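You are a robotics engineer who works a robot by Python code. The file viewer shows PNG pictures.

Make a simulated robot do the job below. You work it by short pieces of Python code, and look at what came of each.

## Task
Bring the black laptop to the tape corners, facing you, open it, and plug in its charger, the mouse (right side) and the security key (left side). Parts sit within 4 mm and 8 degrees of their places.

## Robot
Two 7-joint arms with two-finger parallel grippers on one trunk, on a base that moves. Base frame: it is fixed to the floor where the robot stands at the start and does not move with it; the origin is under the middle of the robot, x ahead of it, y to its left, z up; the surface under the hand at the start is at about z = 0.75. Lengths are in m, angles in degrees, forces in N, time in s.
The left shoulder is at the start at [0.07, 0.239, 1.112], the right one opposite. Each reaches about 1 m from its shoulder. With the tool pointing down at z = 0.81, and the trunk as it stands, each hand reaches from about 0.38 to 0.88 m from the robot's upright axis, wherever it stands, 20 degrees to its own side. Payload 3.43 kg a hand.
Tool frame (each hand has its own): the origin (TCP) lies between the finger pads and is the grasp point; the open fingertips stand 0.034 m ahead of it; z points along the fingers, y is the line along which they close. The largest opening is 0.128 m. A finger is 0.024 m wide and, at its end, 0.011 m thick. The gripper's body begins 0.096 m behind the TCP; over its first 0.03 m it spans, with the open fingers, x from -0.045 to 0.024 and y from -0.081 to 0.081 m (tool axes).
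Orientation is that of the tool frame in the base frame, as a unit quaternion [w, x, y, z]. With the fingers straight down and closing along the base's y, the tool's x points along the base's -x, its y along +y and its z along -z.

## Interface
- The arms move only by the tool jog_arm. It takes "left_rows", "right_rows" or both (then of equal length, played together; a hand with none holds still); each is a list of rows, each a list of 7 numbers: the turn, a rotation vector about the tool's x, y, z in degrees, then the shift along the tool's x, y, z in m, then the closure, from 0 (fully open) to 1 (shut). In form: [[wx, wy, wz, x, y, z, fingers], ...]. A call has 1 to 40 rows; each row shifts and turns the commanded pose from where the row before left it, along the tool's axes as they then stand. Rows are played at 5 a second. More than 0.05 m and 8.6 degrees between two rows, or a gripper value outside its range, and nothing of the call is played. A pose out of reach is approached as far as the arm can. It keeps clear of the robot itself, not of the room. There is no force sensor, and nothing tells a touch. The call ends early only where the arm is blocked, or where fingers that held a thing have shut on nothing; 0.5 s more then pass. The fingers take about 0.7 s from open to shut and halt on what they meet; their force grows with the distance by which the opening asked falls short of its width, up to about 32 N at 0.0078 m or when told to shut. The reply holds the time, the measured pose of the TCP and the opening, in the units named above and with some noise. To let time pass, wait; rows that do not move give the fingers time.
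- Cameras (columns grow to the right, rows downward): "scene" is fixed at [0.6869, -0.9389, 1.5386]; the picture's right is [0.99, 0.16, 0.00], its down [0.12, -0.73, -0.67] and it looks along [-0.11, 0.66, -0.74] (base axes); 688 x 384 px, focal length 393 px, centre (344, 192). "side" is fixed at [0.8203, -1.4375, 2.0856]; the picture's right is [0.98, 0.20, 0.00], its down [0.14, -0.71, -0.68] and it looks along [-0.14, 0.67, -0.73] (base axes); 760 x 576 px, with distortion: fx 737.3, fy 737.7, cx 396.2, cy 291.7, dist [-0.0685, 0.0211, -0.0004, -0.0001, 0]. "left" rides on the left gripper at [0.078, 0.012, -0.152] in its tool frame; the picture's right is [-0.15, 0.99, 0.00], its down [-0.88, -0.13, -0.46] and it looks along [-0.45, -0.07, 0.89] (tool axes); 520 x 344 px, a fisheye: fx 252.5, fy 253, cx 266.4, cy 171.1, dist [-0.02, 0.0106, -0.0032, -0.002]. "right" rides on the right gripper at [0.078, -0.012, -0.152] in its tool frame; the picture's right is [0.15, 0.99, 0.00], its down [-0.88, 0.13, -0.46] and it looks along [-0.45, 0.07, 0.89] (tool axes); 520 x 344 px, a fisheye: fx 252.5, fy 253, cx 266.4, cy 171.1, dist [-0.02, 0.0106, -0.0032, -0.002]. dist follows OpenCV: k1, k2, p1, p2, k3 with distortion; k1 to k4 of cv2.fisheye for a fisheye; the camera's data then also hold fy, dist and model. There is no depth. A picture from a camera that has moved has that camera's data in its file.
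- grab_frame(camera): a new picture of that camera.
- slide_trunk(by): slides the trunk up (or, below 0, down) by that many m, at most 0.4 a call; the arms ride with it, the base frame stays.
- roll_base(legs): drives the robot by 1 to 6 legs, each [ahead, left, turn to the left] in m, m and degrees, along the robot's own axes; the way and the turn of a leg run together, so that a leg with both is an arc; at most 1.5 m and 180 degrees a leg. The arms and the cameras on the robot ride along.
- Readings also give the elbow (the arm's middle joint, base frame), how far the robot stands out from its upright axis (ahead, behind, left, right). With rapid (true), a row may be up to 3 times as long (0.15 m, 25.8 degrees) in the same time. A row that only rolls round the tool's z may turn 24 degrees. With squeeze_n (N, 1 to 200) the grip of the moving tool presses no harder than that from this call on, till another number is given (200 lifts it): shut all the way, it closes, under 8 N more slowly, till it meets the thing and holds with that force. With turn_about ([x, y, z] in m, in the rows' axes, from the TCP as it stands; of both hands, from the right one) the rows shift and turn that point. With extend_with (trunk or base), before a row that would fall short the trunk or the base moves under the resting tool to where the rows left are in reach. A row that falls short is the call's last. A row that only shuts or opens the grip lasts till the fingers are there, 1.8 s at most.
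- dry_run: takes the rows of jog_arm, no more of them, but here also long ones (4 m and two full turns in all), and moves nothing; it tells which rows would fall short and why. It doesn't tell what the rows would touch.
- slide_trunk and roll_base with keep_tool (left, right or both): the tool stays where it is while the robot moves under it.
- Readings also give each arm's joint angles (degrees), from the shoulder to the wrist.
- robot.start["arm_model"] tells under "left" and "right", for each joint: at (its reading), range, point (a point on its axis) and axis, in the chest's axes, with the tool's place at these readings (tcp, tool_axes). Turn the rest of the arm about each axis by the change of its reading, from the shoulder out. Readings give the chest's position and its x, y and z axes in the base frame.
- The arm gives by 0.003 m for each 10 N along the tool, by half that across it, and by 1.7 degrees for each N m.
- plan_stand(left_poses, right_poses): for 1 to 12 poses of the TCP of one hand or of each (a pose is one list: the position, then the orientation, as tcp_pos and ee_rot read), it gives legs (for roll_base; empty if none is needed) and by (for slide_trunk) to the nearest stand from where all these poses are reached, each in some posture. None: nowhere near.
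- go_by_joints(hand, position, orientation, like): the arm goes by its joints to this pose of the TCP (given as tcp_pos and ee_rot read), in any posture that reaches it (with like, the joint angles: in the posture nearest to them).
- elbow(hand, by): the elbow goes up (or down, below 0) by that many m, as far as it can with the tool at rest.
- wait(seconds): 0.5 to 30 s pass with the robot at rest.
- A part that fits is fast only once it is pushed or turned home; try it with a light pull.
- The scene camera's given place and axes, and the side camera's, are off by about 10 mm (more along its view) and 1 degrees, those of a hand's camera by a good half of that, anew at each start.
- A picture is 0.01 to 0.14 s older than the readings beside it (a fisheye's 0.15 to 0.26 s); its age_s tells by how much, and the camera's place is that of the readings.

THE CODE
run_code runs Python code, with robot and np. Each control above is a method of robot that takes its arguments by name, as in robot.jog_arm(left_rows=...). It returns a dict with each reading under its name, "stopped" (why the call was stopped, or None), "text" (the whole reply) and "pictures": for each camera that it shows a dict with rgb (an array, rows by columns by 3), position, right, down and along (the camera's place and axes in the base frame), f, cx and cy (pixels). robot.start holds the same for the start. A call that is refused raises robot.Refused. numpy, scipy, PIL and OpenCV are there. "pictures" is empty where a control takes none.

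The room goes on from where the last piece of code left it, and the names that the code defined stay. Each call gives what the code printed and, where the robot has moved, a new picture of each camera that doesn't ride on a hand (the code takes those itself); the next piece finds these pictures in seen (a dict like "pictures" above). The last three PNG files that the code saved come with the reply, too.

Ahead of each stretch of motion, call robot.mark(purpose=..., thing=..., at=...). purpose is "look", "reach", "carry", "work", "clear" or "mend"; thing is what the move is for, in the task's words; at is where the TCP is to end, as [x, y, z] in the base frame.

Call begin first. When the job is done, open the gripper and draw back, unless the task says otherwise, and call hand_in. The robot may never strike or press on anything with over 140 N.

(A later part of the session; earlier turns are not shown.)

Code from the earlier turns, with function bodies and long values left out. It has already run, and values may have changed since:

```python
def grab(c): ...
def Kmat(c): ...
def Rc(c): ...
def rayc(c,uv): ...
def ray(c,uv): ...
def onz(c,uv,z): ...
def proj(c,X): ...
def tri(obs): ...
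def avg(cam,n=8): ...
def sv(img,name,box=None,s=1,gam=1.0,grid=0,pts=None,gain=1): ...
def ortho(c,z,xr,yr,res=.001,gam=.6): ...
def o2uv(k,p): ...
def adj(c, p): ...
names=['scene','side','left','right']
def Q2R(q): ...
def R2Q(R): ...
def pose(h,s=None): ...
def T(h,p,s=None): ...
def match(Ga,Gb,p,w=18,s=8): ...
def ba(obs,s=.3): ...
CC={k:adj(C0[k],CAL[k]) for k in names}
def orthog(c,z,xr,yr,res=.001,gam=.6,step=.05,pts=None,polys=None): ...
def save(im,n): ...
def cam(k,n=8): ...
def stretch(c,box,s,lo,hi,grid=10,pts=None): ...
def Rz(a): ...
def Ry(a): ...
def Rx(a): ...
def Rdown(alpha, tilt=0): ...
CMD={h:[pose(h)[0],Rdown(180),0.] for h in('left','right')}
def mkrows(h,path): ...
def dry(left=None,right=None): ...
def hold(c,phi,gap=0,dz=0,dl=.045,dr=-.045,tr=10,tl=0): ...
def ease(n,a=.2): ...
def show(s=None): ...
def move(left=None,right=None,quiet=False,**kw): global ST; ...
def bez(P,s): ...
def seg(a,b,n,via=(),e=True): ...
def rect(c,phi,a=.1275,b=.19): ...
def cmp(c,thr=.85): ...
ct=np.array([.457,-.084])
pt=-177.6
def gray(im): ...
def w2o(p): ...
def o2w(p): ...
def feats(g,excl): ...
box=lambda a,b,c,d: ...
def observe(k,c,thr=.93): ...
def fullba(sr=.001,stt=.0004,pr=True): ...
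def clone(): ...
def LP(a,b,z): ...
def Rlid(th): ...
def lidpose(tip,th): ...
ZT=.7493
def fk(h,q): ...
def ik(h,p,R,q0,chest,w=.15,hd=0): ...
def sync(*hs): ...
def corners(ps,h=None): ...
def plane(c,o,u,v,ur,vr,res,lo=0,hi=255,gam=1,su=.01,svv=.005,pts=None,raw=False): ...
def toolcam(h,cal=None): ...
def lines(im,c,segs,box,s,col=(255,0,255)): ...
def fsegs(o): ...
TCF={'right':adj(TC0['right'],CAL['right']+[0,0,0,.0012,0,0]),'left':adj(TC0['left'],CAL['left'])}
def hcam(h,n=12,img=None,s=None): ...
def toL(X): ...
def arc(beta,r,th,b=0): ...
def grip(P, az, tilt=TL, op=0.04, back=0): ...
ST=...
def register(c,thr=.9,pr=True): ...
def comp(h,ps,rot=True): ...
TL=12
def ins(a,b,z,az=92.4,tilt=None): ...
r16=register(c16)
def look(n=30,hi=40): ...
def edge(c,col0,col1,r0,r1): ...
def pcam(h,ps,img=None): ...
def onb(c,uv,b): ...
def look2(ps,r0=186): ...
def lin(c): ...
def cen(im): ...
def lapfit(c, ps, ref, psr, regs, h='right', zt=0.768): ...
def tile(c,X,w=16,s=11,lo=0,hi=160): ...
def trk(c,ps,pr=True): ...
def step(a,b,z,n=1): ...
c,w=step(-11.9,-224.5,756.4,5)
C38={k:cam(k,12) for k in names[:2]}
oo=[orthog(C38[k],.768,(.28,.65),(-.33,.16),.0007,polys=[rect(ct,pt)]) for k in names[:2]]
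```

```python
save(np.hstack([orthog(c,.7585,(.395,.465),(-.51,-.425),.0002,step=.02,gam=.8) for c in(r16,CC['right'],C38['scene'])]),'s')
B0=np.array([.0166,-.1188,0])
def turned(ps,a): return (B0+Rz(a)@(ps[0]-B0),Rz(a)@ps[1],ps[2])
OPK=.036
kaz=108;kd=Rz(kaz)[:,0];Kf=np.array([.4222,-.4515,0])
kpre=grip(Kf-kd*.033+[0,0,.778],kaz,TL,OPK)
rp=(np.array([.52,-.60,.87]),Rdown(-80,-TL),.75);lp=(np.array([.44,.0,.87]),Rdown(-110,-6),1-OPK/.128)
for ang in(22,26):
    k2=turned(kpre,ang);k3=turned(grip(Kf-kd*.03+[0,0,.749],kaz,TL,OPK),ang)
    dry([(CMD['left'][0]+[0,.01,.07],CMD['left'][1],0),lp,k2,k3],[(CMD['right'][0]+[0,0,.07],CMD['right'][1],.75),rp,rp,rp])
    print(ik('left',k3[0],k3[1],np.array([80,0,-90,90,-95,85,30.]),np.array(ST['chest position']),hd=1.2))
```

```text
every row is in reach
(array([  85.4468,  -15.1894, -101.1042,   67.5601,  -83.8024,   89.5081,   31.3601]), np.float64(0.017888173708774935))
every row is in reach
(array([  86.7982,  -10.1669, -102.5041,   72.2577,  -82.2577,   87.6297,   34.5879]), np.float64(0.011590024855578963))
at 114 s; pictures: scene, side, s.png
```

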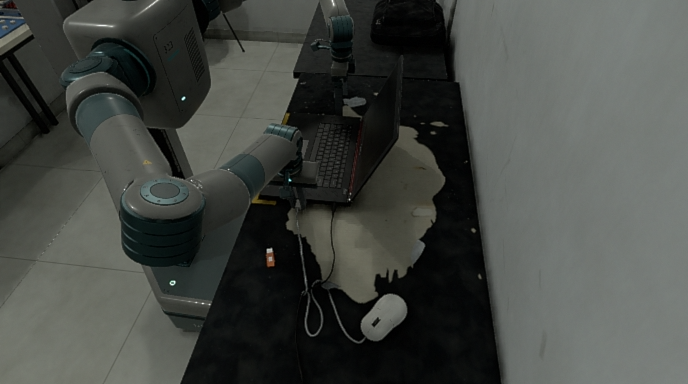

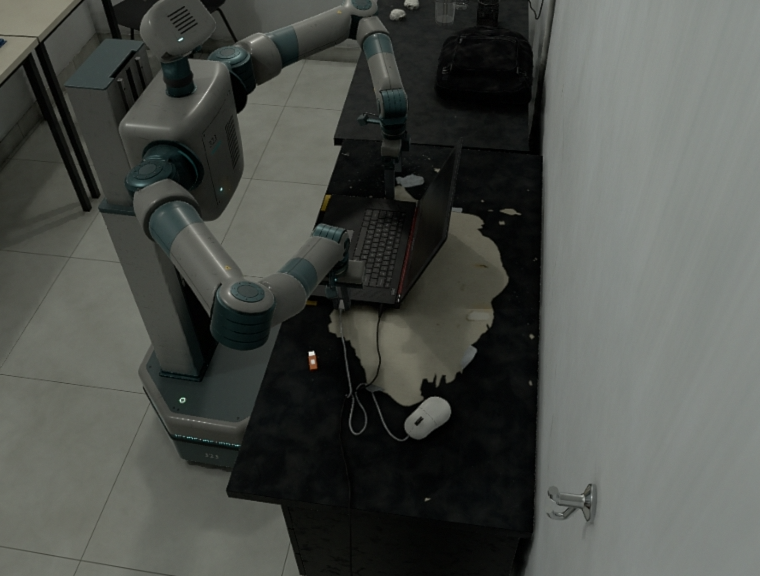

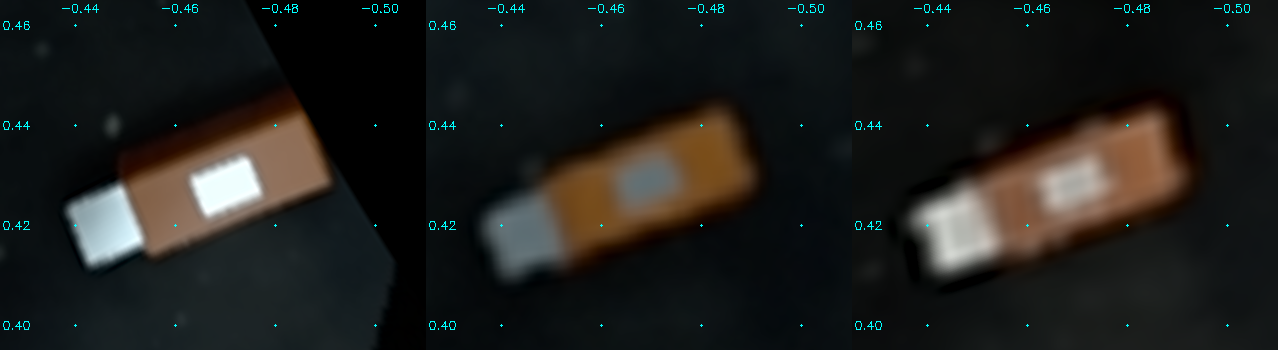

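```python
kaz=111;kd=Rz(kaz)[:,0];Kf=np.array([.4218,-.452,0])
n0=ins(-.0117,-.2212,.7564,93.)
robot.mark(purpose='clear',thing='mouse plug',at=rp[0].tolist())
l1=(CMD['left'][0]+[0,.006,.002],CMD['left'][1],0.)
move([CMD['left'],l1],[n0,(n0[0],n0[1],.72)],quiet=True)
rp=(rp[0],rp[1],.72)
Rp=seg(CMD['right'],rp,15,via=[n0[0]+[0,-.01,.11]])
Lp=seg(CMD['left'],lp,15,via=[l1[0]+[0,.015,.11],l1[0]+[-.04,-.03,.10]])
print(np.round([(toL(c[c[:,1].argmin()])[1],c[:,2].min()) for c in map(corners,Lp)],3).T)
move(Lp,Rp)
l39=hcam('left',8);C39={k:cam(k,16) for k in names[:2]}
kpre=grip(Kf-kd*.033+[0,0,.778],kaz,TL,OPK)
if not ST['stopped']:
    robot.mark(purpose='reach',thing='security key',at=kpre[0].tolist())
    ST=robot.roll_base(legs=[[0,0,-23]]);sync();show()
oo=[orthog(C39[k],.768,(.28,.65),(-.36,.16),.0007,polys=[rect(ct,pt)]) for k in names[:2]]
save(np.hstack(oo),'s')
```

```text
[[0.198 0.202 0.205 0.207 0.207 0.204 0.199 0.19  0.179 0.164 0.145 0.123 0.097 0.077 0.066]
 [0.767 0.782 0.801 0.816 0.828 0.837 0.844 0.848 0.849 0.849 0.847 0.844 0.84  0.837 0.835]]
t 118.6 stopped None base [0.0166, -0.1189, 1.2] chest [0.0184, -0.1219, 1.1158]
  left [0.441  0.0006 0.8685] err mm [ 1.   0.6 -1.5] deg [-0.   0.2  0. ] open 0.0354 q [97.6, 29.7, -100.8, 132.6, -90.9, 86.1, -8.4] elb [0.4635, 0.3121, 1.1604]
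  right [ 0.5204 -0.5994  0.8705] err mm [0.4 0.6 0.5] deg [ 0.2 -0.2  0. ] open 0.0356 q [105.8, 78.1, -110.9, 104.7, -76.6, 80.3, 105.1] elb [0.2125, -0.768, 1.1396]
t 120.0 stopped None base [0.0166, -0.1238, -21.5] chest [0.0178, -0.1236, 1.1162]
  left [ 0.4553 -0.1717  0.8693] err mm [0. 0. 0.] deg [0. 0. 0.] open 0.0354 q [97.6, 29.8, -100.8, 132.6, -90.8, 86.2, -8.5] elb [0.5942, 0.1076, 1.1616]
  right [ 0.3003 -0.7563  0.8706] err mm [0. 0. 0.] deg [0. 0. 0.] open 0.0356 q [105.9, 78.1, -110.8, 104.8, -76.6, 80.2, 105.2] elb [-0.0504, -0.795, 1.1392]
at 120 s; pictures: scene, side, s.png
```

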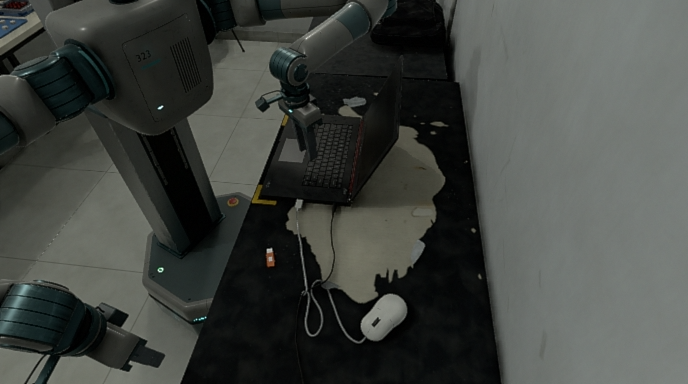

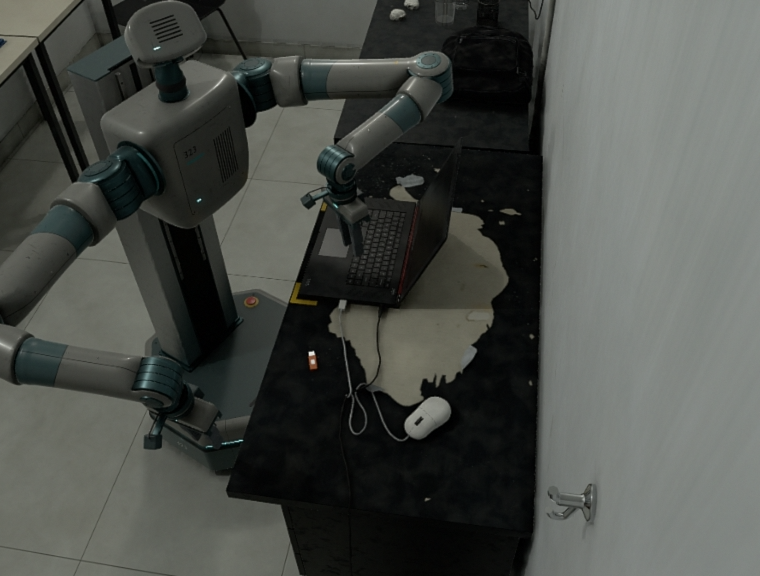

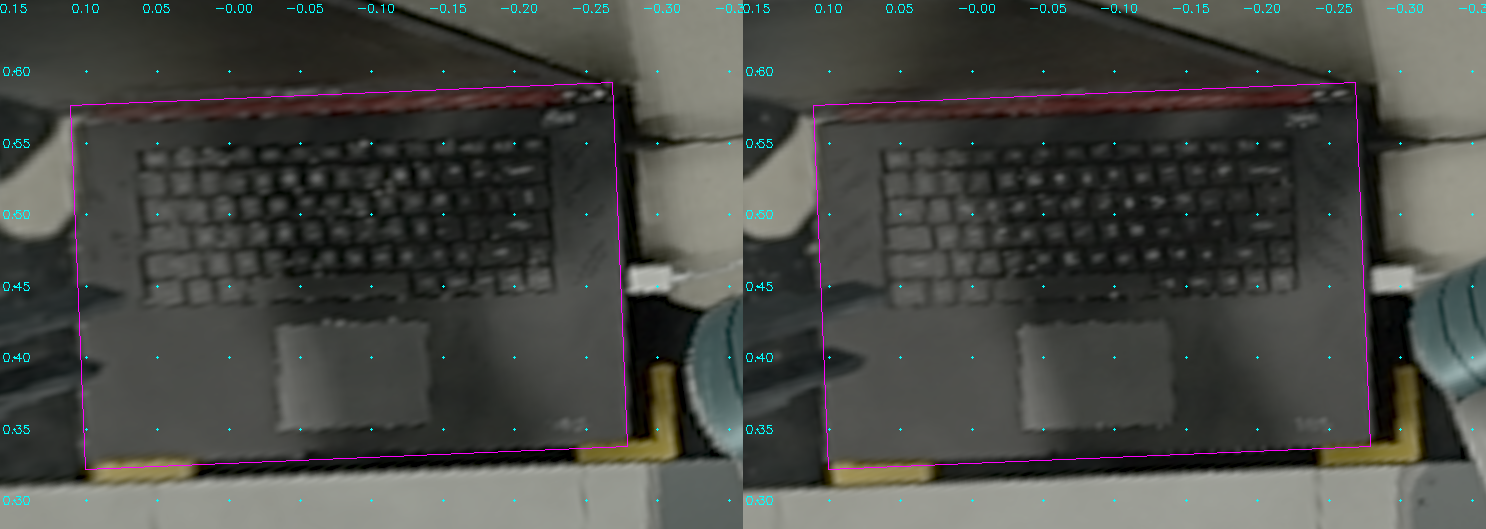

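```python
l40=hcam('left',12);C40={k:cam(k,20) for k in names[:2]}
Lp=seg(CMD['left'],kpre,17,via=[[.44,-.36,.88],kpre[0]+[0,0,.08]])
q=np.array(ST['left_joint angles']);ch=np.array(ST['chest position'])
for p in Lp[::3]:
    q,e=ik('left',p[0],p[1],q,ch,w=.02,hd=-21.5);print(np.round(q),np.round(Rz(-21.5)@fk('left',q)[2][3]+ch,3))
r=dry(Lp)
if 'every row' in r['text']:
    move(Lp)
    l41=hcam('left',16);rl41=register(l41)
    sv(l41,'r',None,2,.55)
    save(np.hstack([orthog(c,.7585,(.395,.465),(-.51,-.425),.0002,step=.02,gam=.8,pts=[Kf,Kf-kd*.039]) for c in(l41,rl41,pcam('left',kpre,l41['rgb']))]),'s')
    bx=(200,120,330,210);save(lines(sv(l41,None,bx,8,.55,10,gain=1.6),TCF['left'],fsegs(ST['left_opening']),bx,8),'l')
```

```text
[  99.   27. -102.  130.  -90.   85.   -7.] [0.594 0.09  1.17 ]
[ 100.   15. -102.  117.  -85.   84.    2.] [ 0.585 -0.004  1.182]
[ 100.    3. -102.  101.  -80.   85.   10.] [ 0.559 -0.088  1.185]
[  99.   -6. -103.   87.  -76.   86.   17.] [ 0.529 -0.148  1.174]
[  96.  -12. -104.   75.  -75.   87.   25.] [ 0.507 -0.185  1.15 ]
[  92.  -14. -104.   70.  -77.   87.   33.] [ 0.499 -0.197  1.121]
every row is in reach
t 123.9 stopped None base [0.0166, -0.1239, -21.4] chest [0.018, -0.1247, 1.1169]
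  left [ 0.4311 -0.4764  0.8131] err mm [-0.9  2.  -0.7] deg [-0.1  0.3  0.1] open 0.0354 q [89.9, -12.8, -101.6, 71.5, -79.3, 88.4, 35.5] elb [0.5021, -0.1918, 1.1108]
  right [ 0.3028 -0.7552  0.8698] err mm [ 2.5  1.1 -0.8] deg [-0.1  0.1  0. ] open 0.0356 q [105.9, 78.0, -110.9, 105.0, -76.7, 80.3, 105.4] elb [-0.0455, -0.794, 1.139]
11 med res 0.11646248369548573 tip true-read mm [-1.9 -2.7  4.3] rot [-0.03  0.15 -0.14]
at 124 s; pictures: scene, side, r.png, s.png, l.png
```

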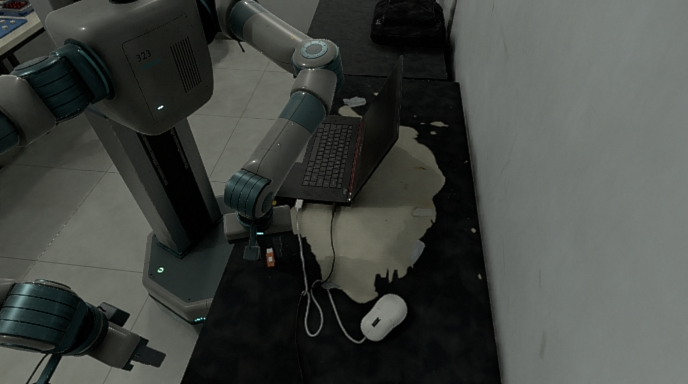

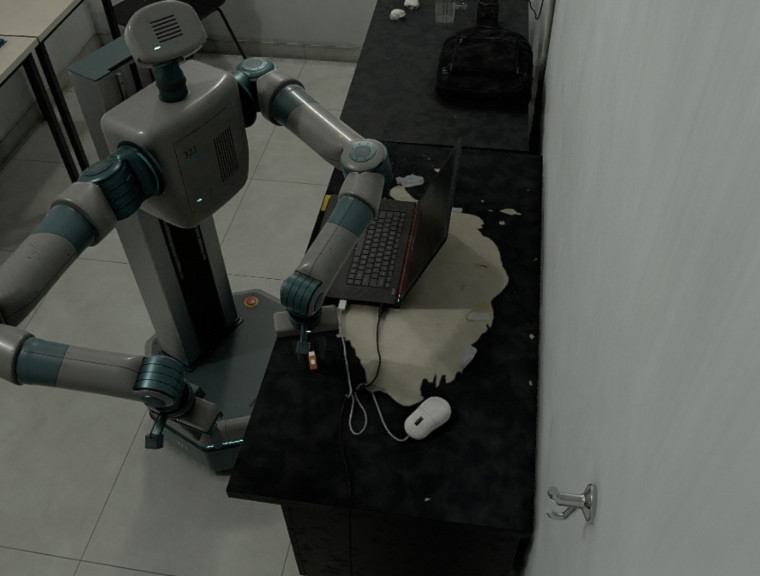

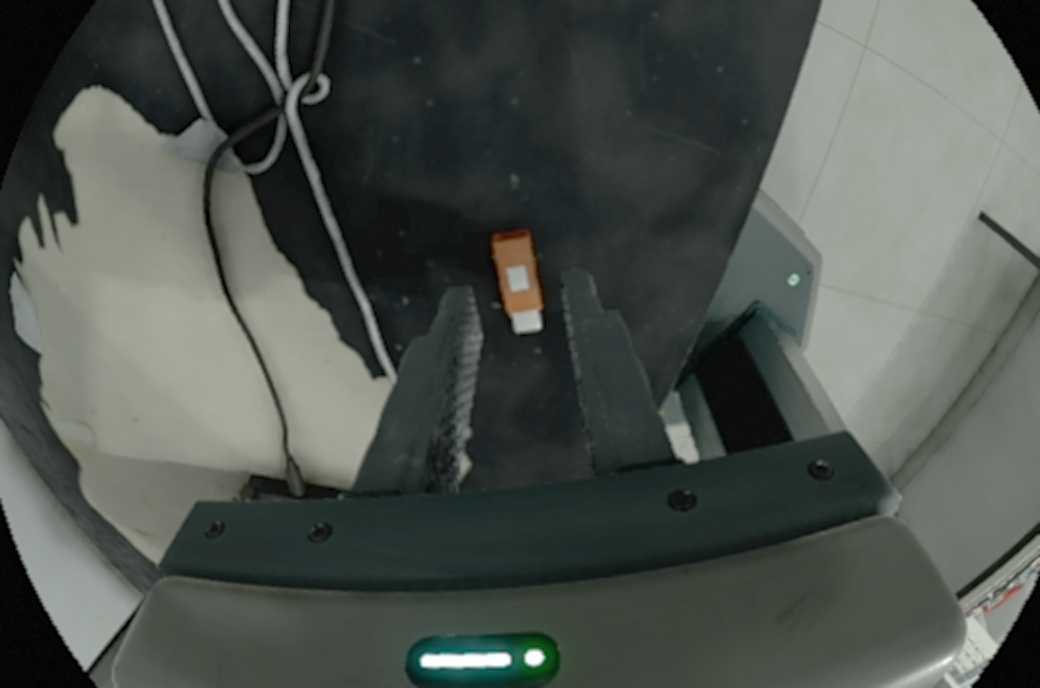

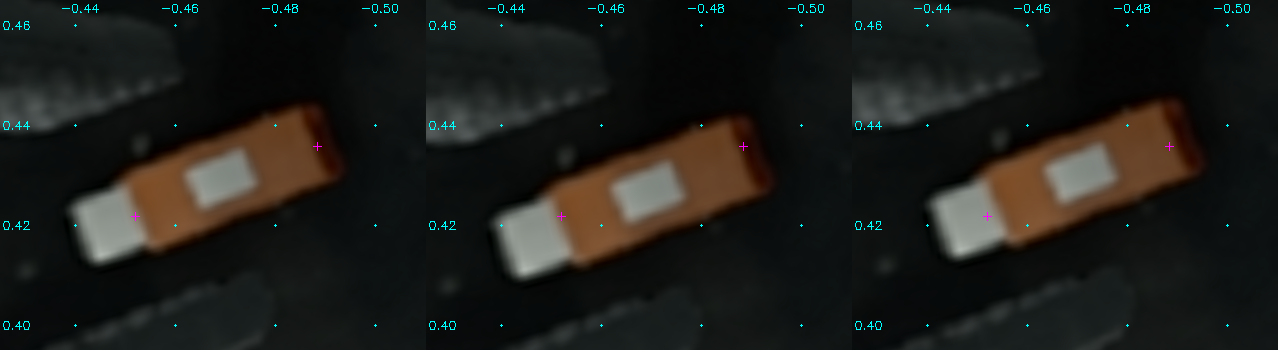

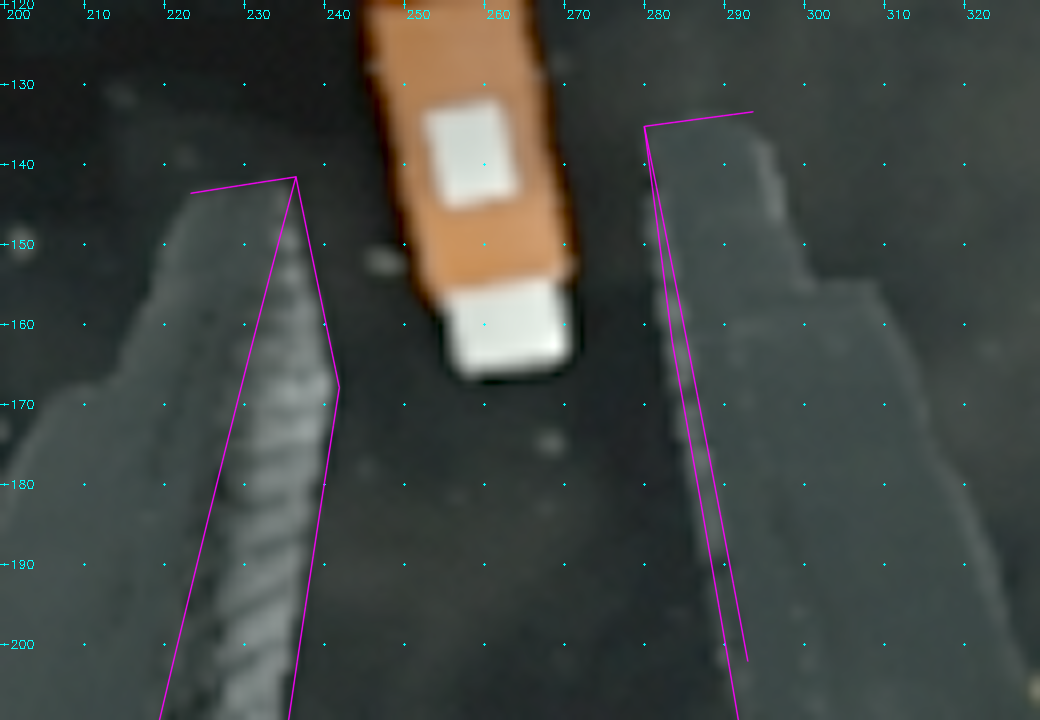

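```python
g0=grip(np.array([.423,-.4518,0])-kd*.0285+[0,0,.7485],110.7,TL,.03)
robot.mark(purpose='reach',thing='security key',at=g0[0].tolist())
move(seg(CMD['left'],g0,6))
l42=hcam('left',16);rl42=register(l42);print(T('left',[.012,0,.034]))
bx=(200,110,330,210);save(lines(sv(l42,None,bx,8,.55,10,gain=1.3),TCF['left'],[([.03,0,.026],[-.04,0,.036])],bx,8),'l')
```

```text
t 125.6 stopped None base [0.0166, -0.1239, -21.4] chest [0.0178, -0.1245, 1.1169]
  left [ 0.4317 -0.4726  0.7851] err mm [0.1 1.4 0.8] deg [-0.   0.4  0.4] open 0.0294 q [87.6, -12.8, -103.3, 70.9, -80.9, 86.7, 35.1] elb [0.5048, -0.1893, 1.0943]
  right [ 0.3026 -0.7551  0.8699] err mm [ 2.3  1.2 -0.7] deg [-0.1  0.1  0. ] open 0.0356 q [105.8, 78.0, -110.9, 104.9, -76.7, 80.3, 105.4] elb [-0.0455, -0.794, 1.139]
9 med res 0.16990292566637777 tip true-read mm [-0.9 -1.8  1.2] rot [-0.09 -0.14 -0.2 ]
[ 0.4331 -0.477   0.7493]
at 126 s; pictures: scene, side, l.png
```

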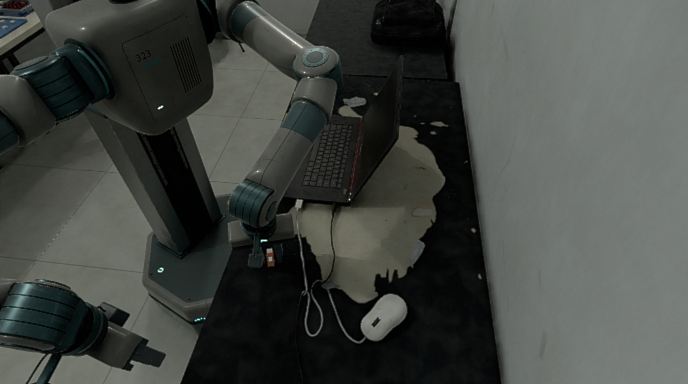

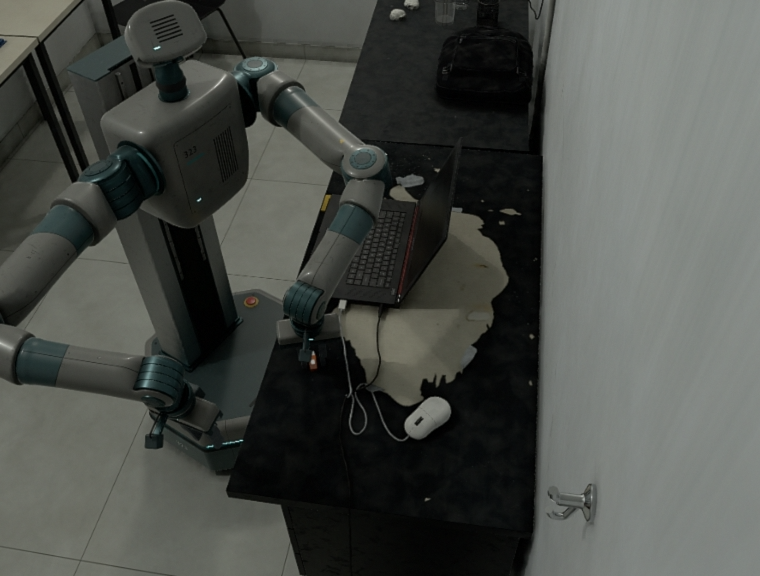

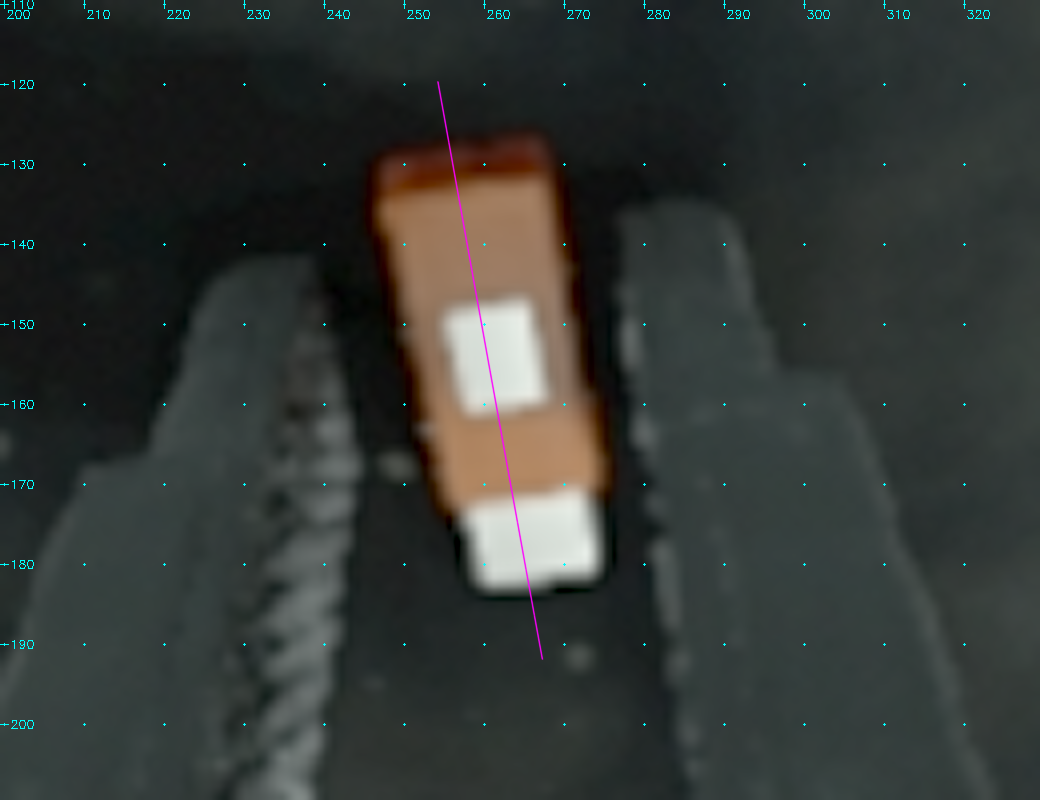

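```python
p,R,g=CMD['left']
move([(p,R,1),(p,R,1)])
l43=hcam('left',20);rl43=register(l43)
w1=(np.array([.40,-.33,.85]),Rdown(-25,-TL),1.)
def insL(a,b,z,az=-87.6): return ins(a,b,z,az)
k1=insL(.019,.255,.760)
Lp=seg(CMD['left'],w1,11,via=[p+[0,0,.07]])
r=dry(Lp)
if 'every row' in r['text'] and ST['left_opening']>.012:
    robot.mark(purpose='carry',thing='security key',at=k1[0].tolist())
    move(Lp)
    ST=robot.roll_base(legs=[[0,0,22.5]]);sync();show()
    a0=np.rad2deg(np.arctan2(CMD['left'][1][1,0],CMD['left'][1][0,0]));print(a0)
    Lp=seg(CMD['left'],k1,22,via=[[.43,.05,.87],k1[0]+[0,.03,.09]])
    rb=ins(.037,-.2215,.7555,95);rb=(rb[0],rb[1],.95)
    Rp=seg(CMD['right'],rb,22,via=[rb[0]+[0,-.06,.08]])
    dry(Lp+[insL(.019,.205,.757)],Rp+[rb])
    l44=hcam('left',12)
    bx=(225,120,305,200);save(np.hstack([sv(c,None,bx,8,.55,10,gain=1.3) for c in(l43,l44)]),'l')
```

```text
t 126.4 stopped None base [0.0166, -0.1238, -21.4] chest [0.0179, -0.1246, 1.1168]
  left [ 0.4322 -0.4727  0.7851] err mm [0.6 1.3 0.8] deg [-0.   0.4  0.5] open 0.0149 q [87.6, -12.8, -103.3, 70.8, -80.8, 86.8, 35.1] elb [0.5017, -0.1883, 1.0956]
  right [ 0.3028 -0.7551  0.8697] err mm [ 2.5  1.2 -0.9] deg [-0.1  0.1  0. ] open 0.0356 q [105.8, 78.0, -110.9, 104.9, -76.7, 80.3, 105.4] elb [-0.0455, -0.794, 1.139]
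9 med res 0.12337712152049107 tip true-read mm [-0.8 -1.6  1.3] rot [-0.08 -0.21 -0.31]
every row is in reach
t 129.1 stopped None base [0.0166, -0.1239, -21.4] chest [0.0179, -0.1226, 1.1174]
  left [ 0.3994 -0.3283  0.8515] err mm [-0.6  1.7  1.5] deg [0.2 0.2 0. ] open 0.0149 q [95.5, 9.1, -101.6, 108.4, -75.9, 77.3, 92.5] elb [0.5776, -0.0448, 1.1512]
  right [ 0.3027 -0.7552  0.8696] err mm [ 2.4  1.1 -1. ] deg [-0.1  0.1  0. ] open 0.0356 q [105.8, 78.0, -110.9, 104.8, -76.7, 80.2, 105.3] elb [-0.049, -0.7949, 1.1383]
t 130.8 stopped None base [0.0143, -0.1221, 1.2] chest [0.0188, -0.1226, 1.1166]
  left [ 0.4489 -0.1659  0.8518] err mm [0. 0. 0.] deg [0. 0. 0.] open 0.0149 q [95.5, 9.1, -101.5, 108.6, -76.2, 77.1, 92.5] elb [0.5025, 0.1682, 1.1509]
  right [ 0.5247 -0.5966  0.8707] err mm [0. 0. 0.] deg [0. 0. 0.] open 0.0356 q [105.8, 78.1, -110.9, 104.8, -76.7, 80.2, 105.3] elb [0.2164, -0.771, 1.1402]
-2.2025102934008327
every row is in reach
at 131 s; pictures: scene, side, l.png
```

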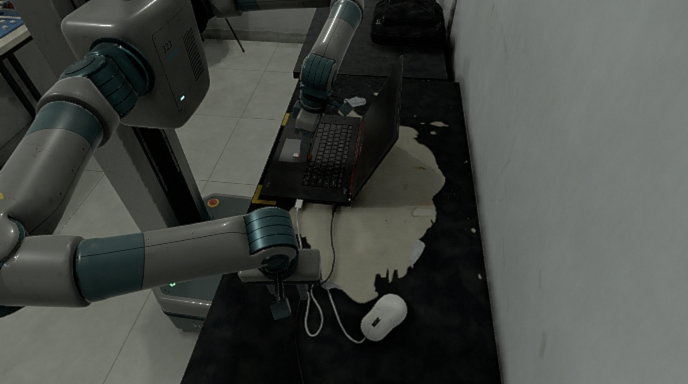

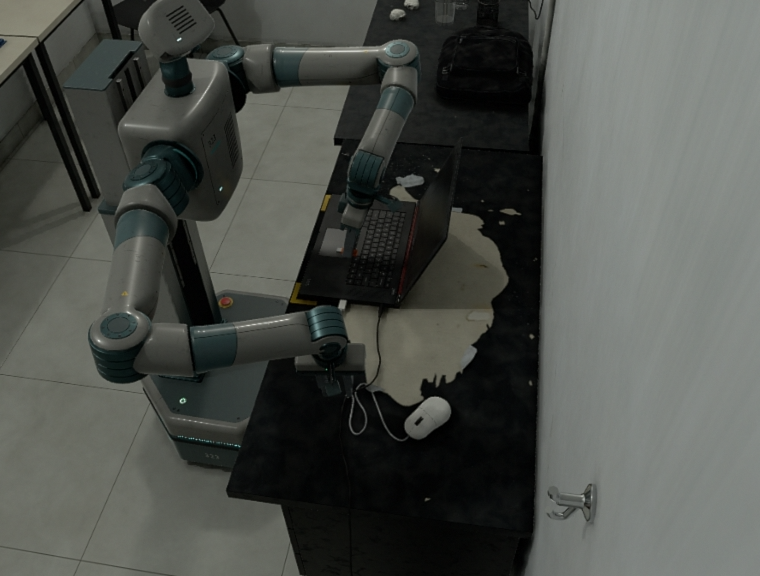

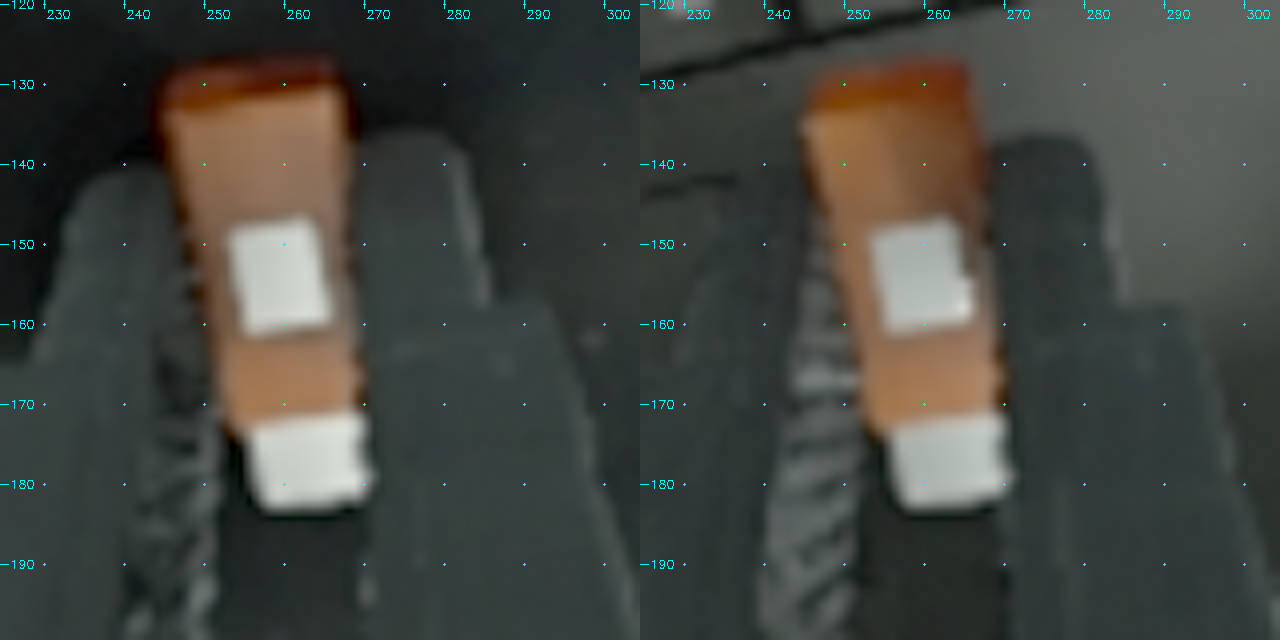

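```python
print(np.round([toL(p[0]+p[1]@[-.027,0,.041]) for p in Lp[-9:]],3).T)
move(Lp,Rp)
l45=hcam('left',40);rl45=register(l45);c45=hcam('right',16)
save(np.vstack([sv(l45,None,None,2,.5),sv(c45,None,None,2,.5)]),'r')
save(np.hstack([stretch(l45,(242,170,282,210),15,0,30,5),stretch(l45,(242,170,282,210),15,0,200,5)]),'l')
print(l45['rgb'][190:208,248:276].mean(2).round().astype(int))
```

```text
[[-0.009 -0.004  0.001  0.006  0.011  0.014  0.017  0.018  0.019]
 [ 0.195  0.205  0.212  0.217  0.219  0.219  0.218  0.216  0.215]
 [ 0.82   0.815  0.808  0.8    0.79   0.779  0.771  0.765  0.761]]
t 135.8 stopped None base [0.0143, -0.1221, 1.2] chest [0.0187, -0.119, 1.1103]
  left [0.4664 0.1691 0.7945] err mm [ 0.9  2.2 -1.3] deg [-0.2 -0.2  0.1] open 0.0149 q [95.2, 63.5, -111.8, 128.1, -94.2, 63.9, 154.9] elb [0.2862, 0.4958, 1.1196]
  right [ 0.5029 -0.2987  0.7898] err mm [ 0.1  0.4 -1.5] deg [-0.1  0.1  0.1] open 0.0076 q [94.8, 48.6, -112.0, 124.2, -93.9, 61.9, 160.8] elb [0.4001, -0.6522, 1.1249]
13 med res 0.39565134842797534 tip true-read mm [ 1.7 -0.7 -0.2] rot [-0.05 -0.02 -0.02]
[[14  9  4  3  2  2  2  2  2  2  1  1  1  1  1  1  1  2  2  1  1  8 24 29 27 26 25 25]
 [ 9  5  3  2  2  2  2  2  2  2  1  1  1  1  1  1  1  2  2  2  3 14 31 34 28 26 25 25]
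 [ 9  4  3  2  1  1  1  1  1  1  1  1  1  1  1  2  2  2  1  1  1 10 28 32 28 26 25 25]
 [ 7  4  3  2  2  1  1  1  1  1  1  1  1  1  1  2  2  1  1  1  1  5 19 26 27 26 25 25]
 [ 6  4  3  2  2  2  2  1  1  1  1  1  1  1  1  1  1  2  2  3  3  3 11 20 26 26 25 25]
 [ 8  6  4  2  1  1  1  1  1  1  1  1  2  1  1  2  2  4  6  6  5  4  9 19 26 26 25 25]
 [11 11  6  2  1  1  1  1  1  1  1  2  2  2  2  2  2  3  4  5  5  5 11 21 27 26 25 25]
 [12  9  5  1  1  1  1  1  1  1  1  2  2  2  2  2  3  3  3  4  4  6 17 25 28 26 25 25]
 [10  5  3  1  1  1  1  1  1  1  1  3  4  3  2  3  3  6  6  5  5  7 20 27 29 26 25 25]
 [ 6  4  3  2  1  1  1  1  1  1  1  4  7  4  3  3  4  9  9  7  6  6 17 25 29 26 25 25]
 [ 5  6  5  2  1  1  1  1  1  1  1  4  8  8  5  3  3  5  4  4  3  3 12 22 29 27 25 25]
 [ 4  6  4  2  2  1  1  1  1  1  1  3  5  6  4  3  3  3  3  3  2  2  8 20 27 26 25 25]
 [ 5  6  4  2  2  1  1  1  1  1  1  2  2  3  2  2  2  2  2  2  2  1  6 18 26 26 25 25]
 [ 7  7  5  2  2  1  2  1  2  2  2  2  2  2  2  2  2  3  3  2  2  2  5 18 27 26 25 25]
 [ 7  6  4  3  2  2  2  2  2  2  2  2  2  2  3  4  4  4  4  4  4  3  5 20 30 28 25 25]
 [ 5  4  3  3  3  4  4  4  4  5  5  4  4  4  4  4  5  5  5  5  4  4  6 20 31 28 26 25]
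 [ 3  3  4  5  5  6  6  6  6  6  6  6  5  5  5  5  5  5  5  5  5  5  7 19 28 28 25 25]
 [ 2  3  5  7  7  7  7  6  6  6  6  6  6  6  5  5  5  5  5  5  5  5  7 15 23 27 26 25]]
at 136 s; pictures: scene, side, r.png, l.png
```

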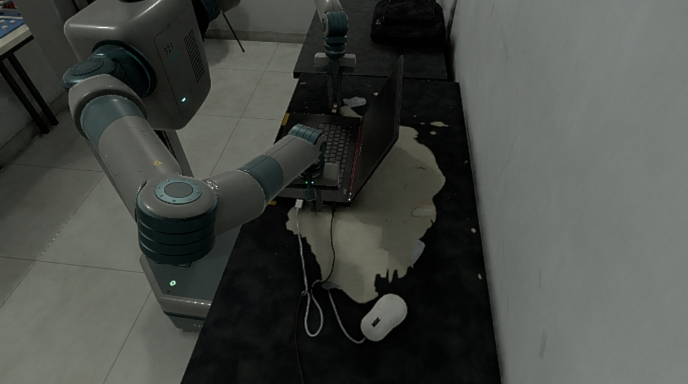

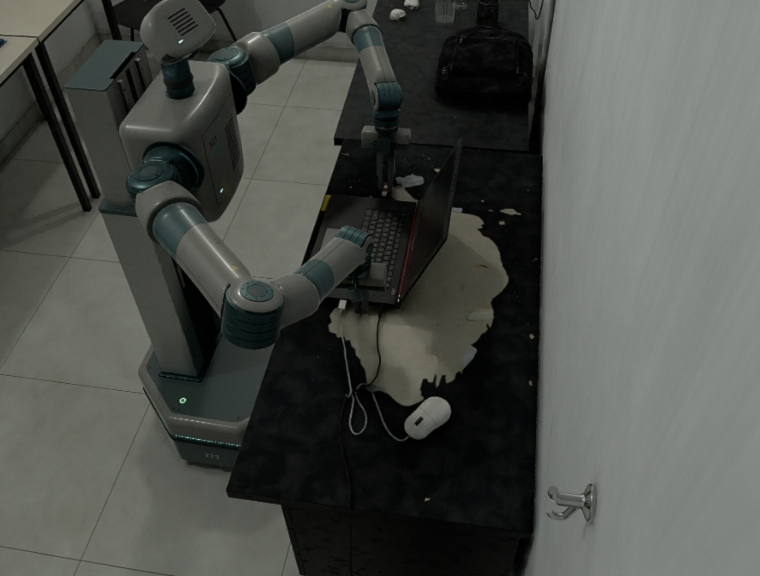

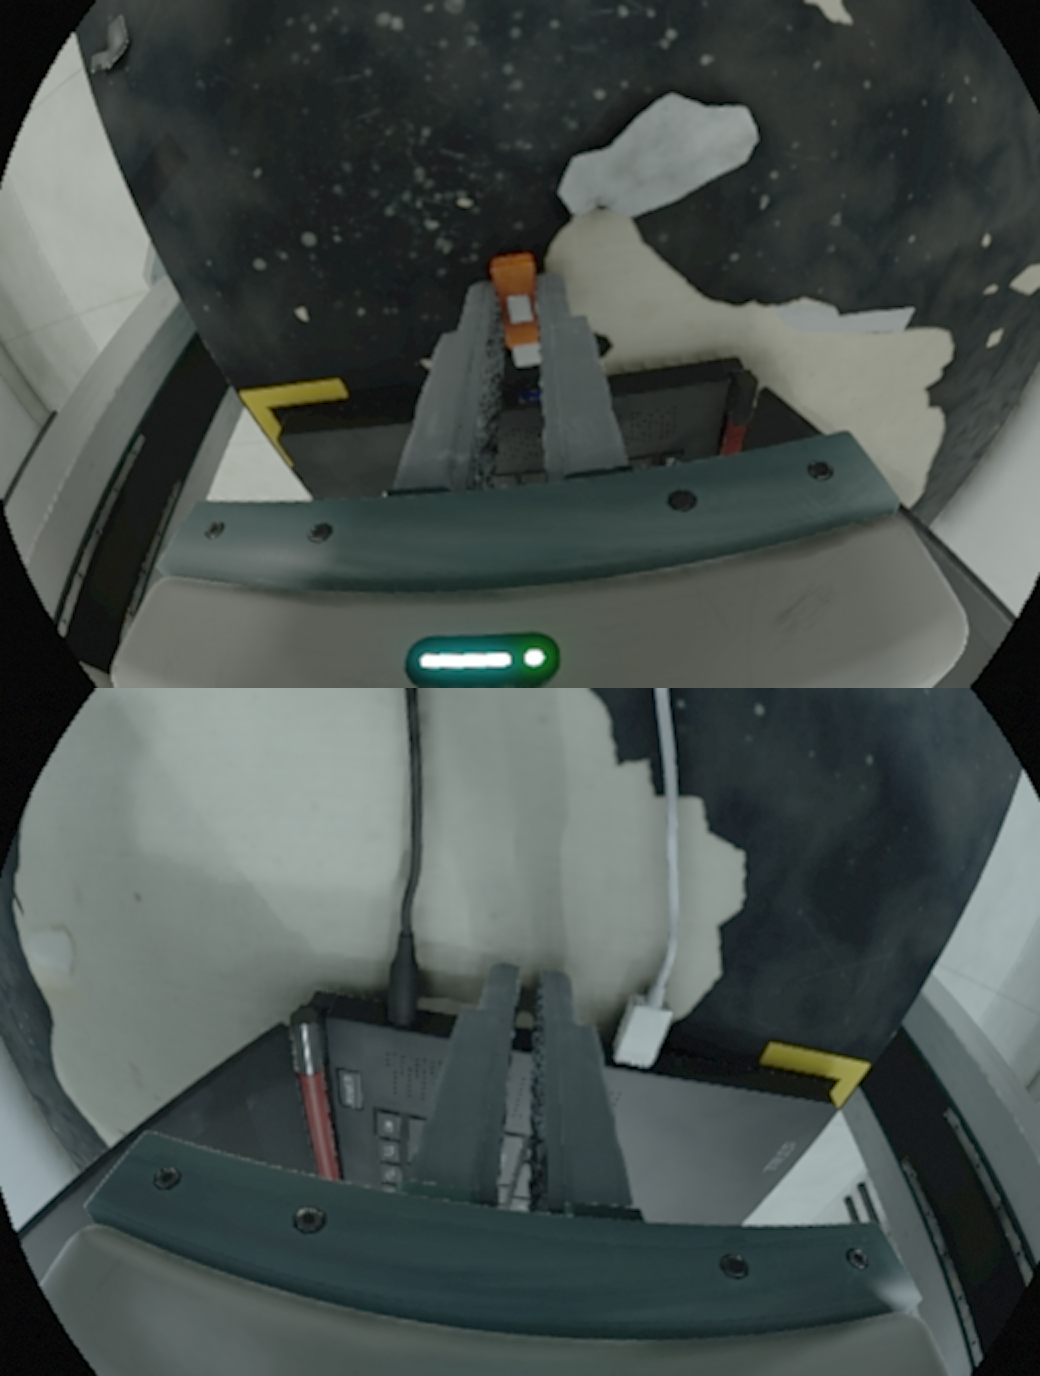

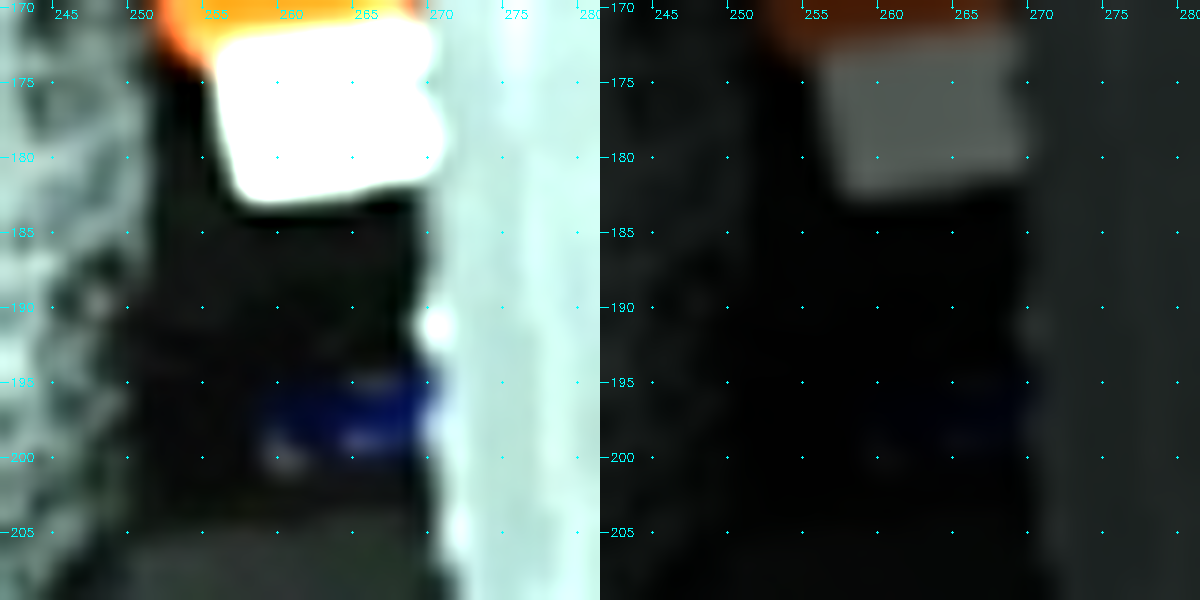

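```python
cc=pcam('left',k1)
tz=.760+.0027+.00225
print('rim',onb(cc,(259.6,199),.1885),'shell edge',toL(onz(cc,(257.25,181.5),tz)),toL(onz(cc,(256.0,174),tz)),'tip',toL(onz(cc,(260,182.5),tz)),toL(onz(cc,(268,181.5),tz)))
es=[(u,edge(l45,u-2,u+3,r0,r0+12)) for u,r0 in((160,210),(195,207),(262,200),(330,188),(355,184))];print(es,[toL(onz(cc,e,.768)) for e in es])
print('right edge',onb(pcam('right',rb),(261,edge(c45,260,263,172,186)),-.191), toL(onz(pcam('right',rb),(261,edge(c45,260,263,172,186)),.768)))
```

```text
rim [0.0098 0.1885 0.7613] shell edge [0.0116 0.2142 0.765 ] [0.012  0.2229 0.765 ] tip [0.0138 0.2126 0.765 ] [0.021  0.2125 0.765 ]
[(160, np.float64(215.58312245100504)), (195, np.float64(212.39292749406178)), (262, np.float64(201.6199336947987)), (330, np.float64(194.90819076209903)), (355, np.float64(190.84026717775822))] [array([-0.096 ,  0.1873,  0.768 ]), array([-0.0557,  0.1871,  0.768 ]), array([0.0123, 0.1913, 0.768 ]), array([0.0771, 0.1876, 0.768 ]), array([0.1025, 0.1879, 0.768 ])]
right edge [ 0.0343 -0.191   0.7695] [ 0.0341 -0.1897  0.768 ]
at 136 s; pictures: none, as the robot has not moved
```

```python
KZ=-87.4
k2=insL(.0171,.2365,.7570,KZ);rb2=ins(.037,-.2158,.7555,95);rb2=(rb2[0],rb2[1],.95)
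robot.mark(purpose='carry',thing='security key',at=k2[0].tolist())
move(seg(CMD['left'],k2,5),seg(CMD['right'],rb2,5))
def lookL(n=40,r0=162):
    c=hcam('left',n);save(np.hstack([stretch(c,(242,r0,282,r0+40),15,0,14,5),stretch(c,(242,r0,282,r0+40),15,0,120,5)]),'l')
    print(c['rgb'][178:196,250:272].mean(2).round().astype(int));return c
l46=lookL();register(l46)
regsL=[(-.11,-.035,.205,.31),(.06,.15,.205,.31)]
def trkL(c,ps,pr=True):
    x,cs=lapfit(c,ps,l46,k2,regsL,'left',ZT);w=(toL(ps[0]+ps[1]@[.012,0,.034])*1e3+x[:3])
    if pr: print(x.round(2),round(cs,1),'corner',w.round(2))
    return w
trkL(l45,k1)
cc=pcam('left',k2)
es=[(u,edge(l46,u-2,u+3,r0,r0+10)) for u,r0 in((160,200),(195,196),(262,191),(330,179),(355,175))];print(es,[toL(onz(cc,e,.768)) for e in es])
```

```text
t 137.3 stopped None base [0.0143, -0.1221, 1.2] chest [0.0189, -0.1195, 1.1103]
  left [0.4653 0.1492 0.7918] err mm [ 0.9  0.9 -1. ] deg [ 0.1 -0.1 -0.1] open 0.0149 q [94.3, 60.9, -111.3, 128.9, -95.4, 63.8, 158.4] elb [0.3059, 0.4865, 1.1157]
  right [ 0.5036 -0.293   0.7912] err mm [ 1.   0.4 -0.1] deg [-0.1  0.1  0.1] open 0.0075 q [94.9, 47.9, -111.7, 124.3, -93.9, 62.2, 161.7] elb [0.4062, -0.6461, 1.1241]
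[[20 14  3  1  0  2 19 46 61 67 66 66 66 66 67 67 67 68 66 57 43 34]
 [17 13  3  1  1  2 15 40 59 67 67 66 66 67 67 68 68 69 68 63 47 34]
 [17 14  4  1  1  1  9 32 56 69 69 67 67 67 68 69 68 67 66 60 42 31]
 [19 15  4  1  1  1  4 24 53 69 69 65 62 59 57 56 52 48 45 41 31 27]
 [20 15  4  1  1  1  1 14 42 57 56 52 46 41 37 34 27 20 17 17 22 26]
 [18 13  3  1  1  1  1  2 15 22 22 20 17 15 13 11  6  3  3  8 19 26]
 [17 10  2  1  1  1  1  0  1  2  2  1  1  2  3  2  2  3  3  8 18 25]
 [16 10  2  1  1  1  1  1  2  2  1  2  2  2  3  3  3  3  5 10 19 26]
 [13 11  2  1  1  1  1  1  6  7  4  4  6  8 10  7  5  4  4  9 19 26]
 [ 9  9  2  1  1  1  1  2  9 11  9  9 11 16 19 15 10  5  2  4 14 23]
 [ 7  7  2  2  2  1  2  2  5  5  4  4  5  7  9  7  5  2  1  4 17 25]
 [ 7  5  2  2  2  2  2  2  1  1  2  1  1  2  2  1  1  1  1  6 21 28]
 [ 6  3  2  2  2  2  2  2  1  1  1  1  1  1  1  1  1  1  2 12 27 31]
 [ 3  2  2  2  2  2  2  2  1  1  2  2  1  1  0  1  1  1  5 17 34 36]
 [ 4  3  3  2  2  3  4  5  4  4  4  4  4  4  3  3  4  3  4 12 30 34]
 [ 5  5  5  4  4  5  5  6  5  5  6  6  6  5  5  5  5  5  4  6 20 27]
 [ 6  6  7  6  6  6  6  6  6  6  6  6  5  6  5  5  5  5  4  4 12 22]
 [ 7  7  7  7  6  6  6  6  6  6  6  6  6  6  6  5  5  5  5  4 11 21]]
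12 med res 0.543958829201344 tip true-read mm [ 1.6  0.8 -0.2] rot [0.02 0.03 0.36]
[-0.2   0.14 -0.12 -3.71 -2.36  4.26] 42.9 corner [ 18.8  255.14 759.88]
[(160, np.float64(203.8663750573322)), (195, np.float64(200.40534231139142)), (262, np.float64(191.92556408138083)), (330, np.float64(182.43512235998705)), (355, np.float64(178.60606063446278))] [array([-0.0876,  0.188 ,  0.768 ]), array([-0.0502,  0.1876,  0.768 ]), array([0.0128, 0.1881, 0.768 ]), array([0.074 , 0.1884, 0.768 ]), array([0.0978, 0.1886, 0.768 ])]
at 137 s; pictures: scene, side, l.png
```

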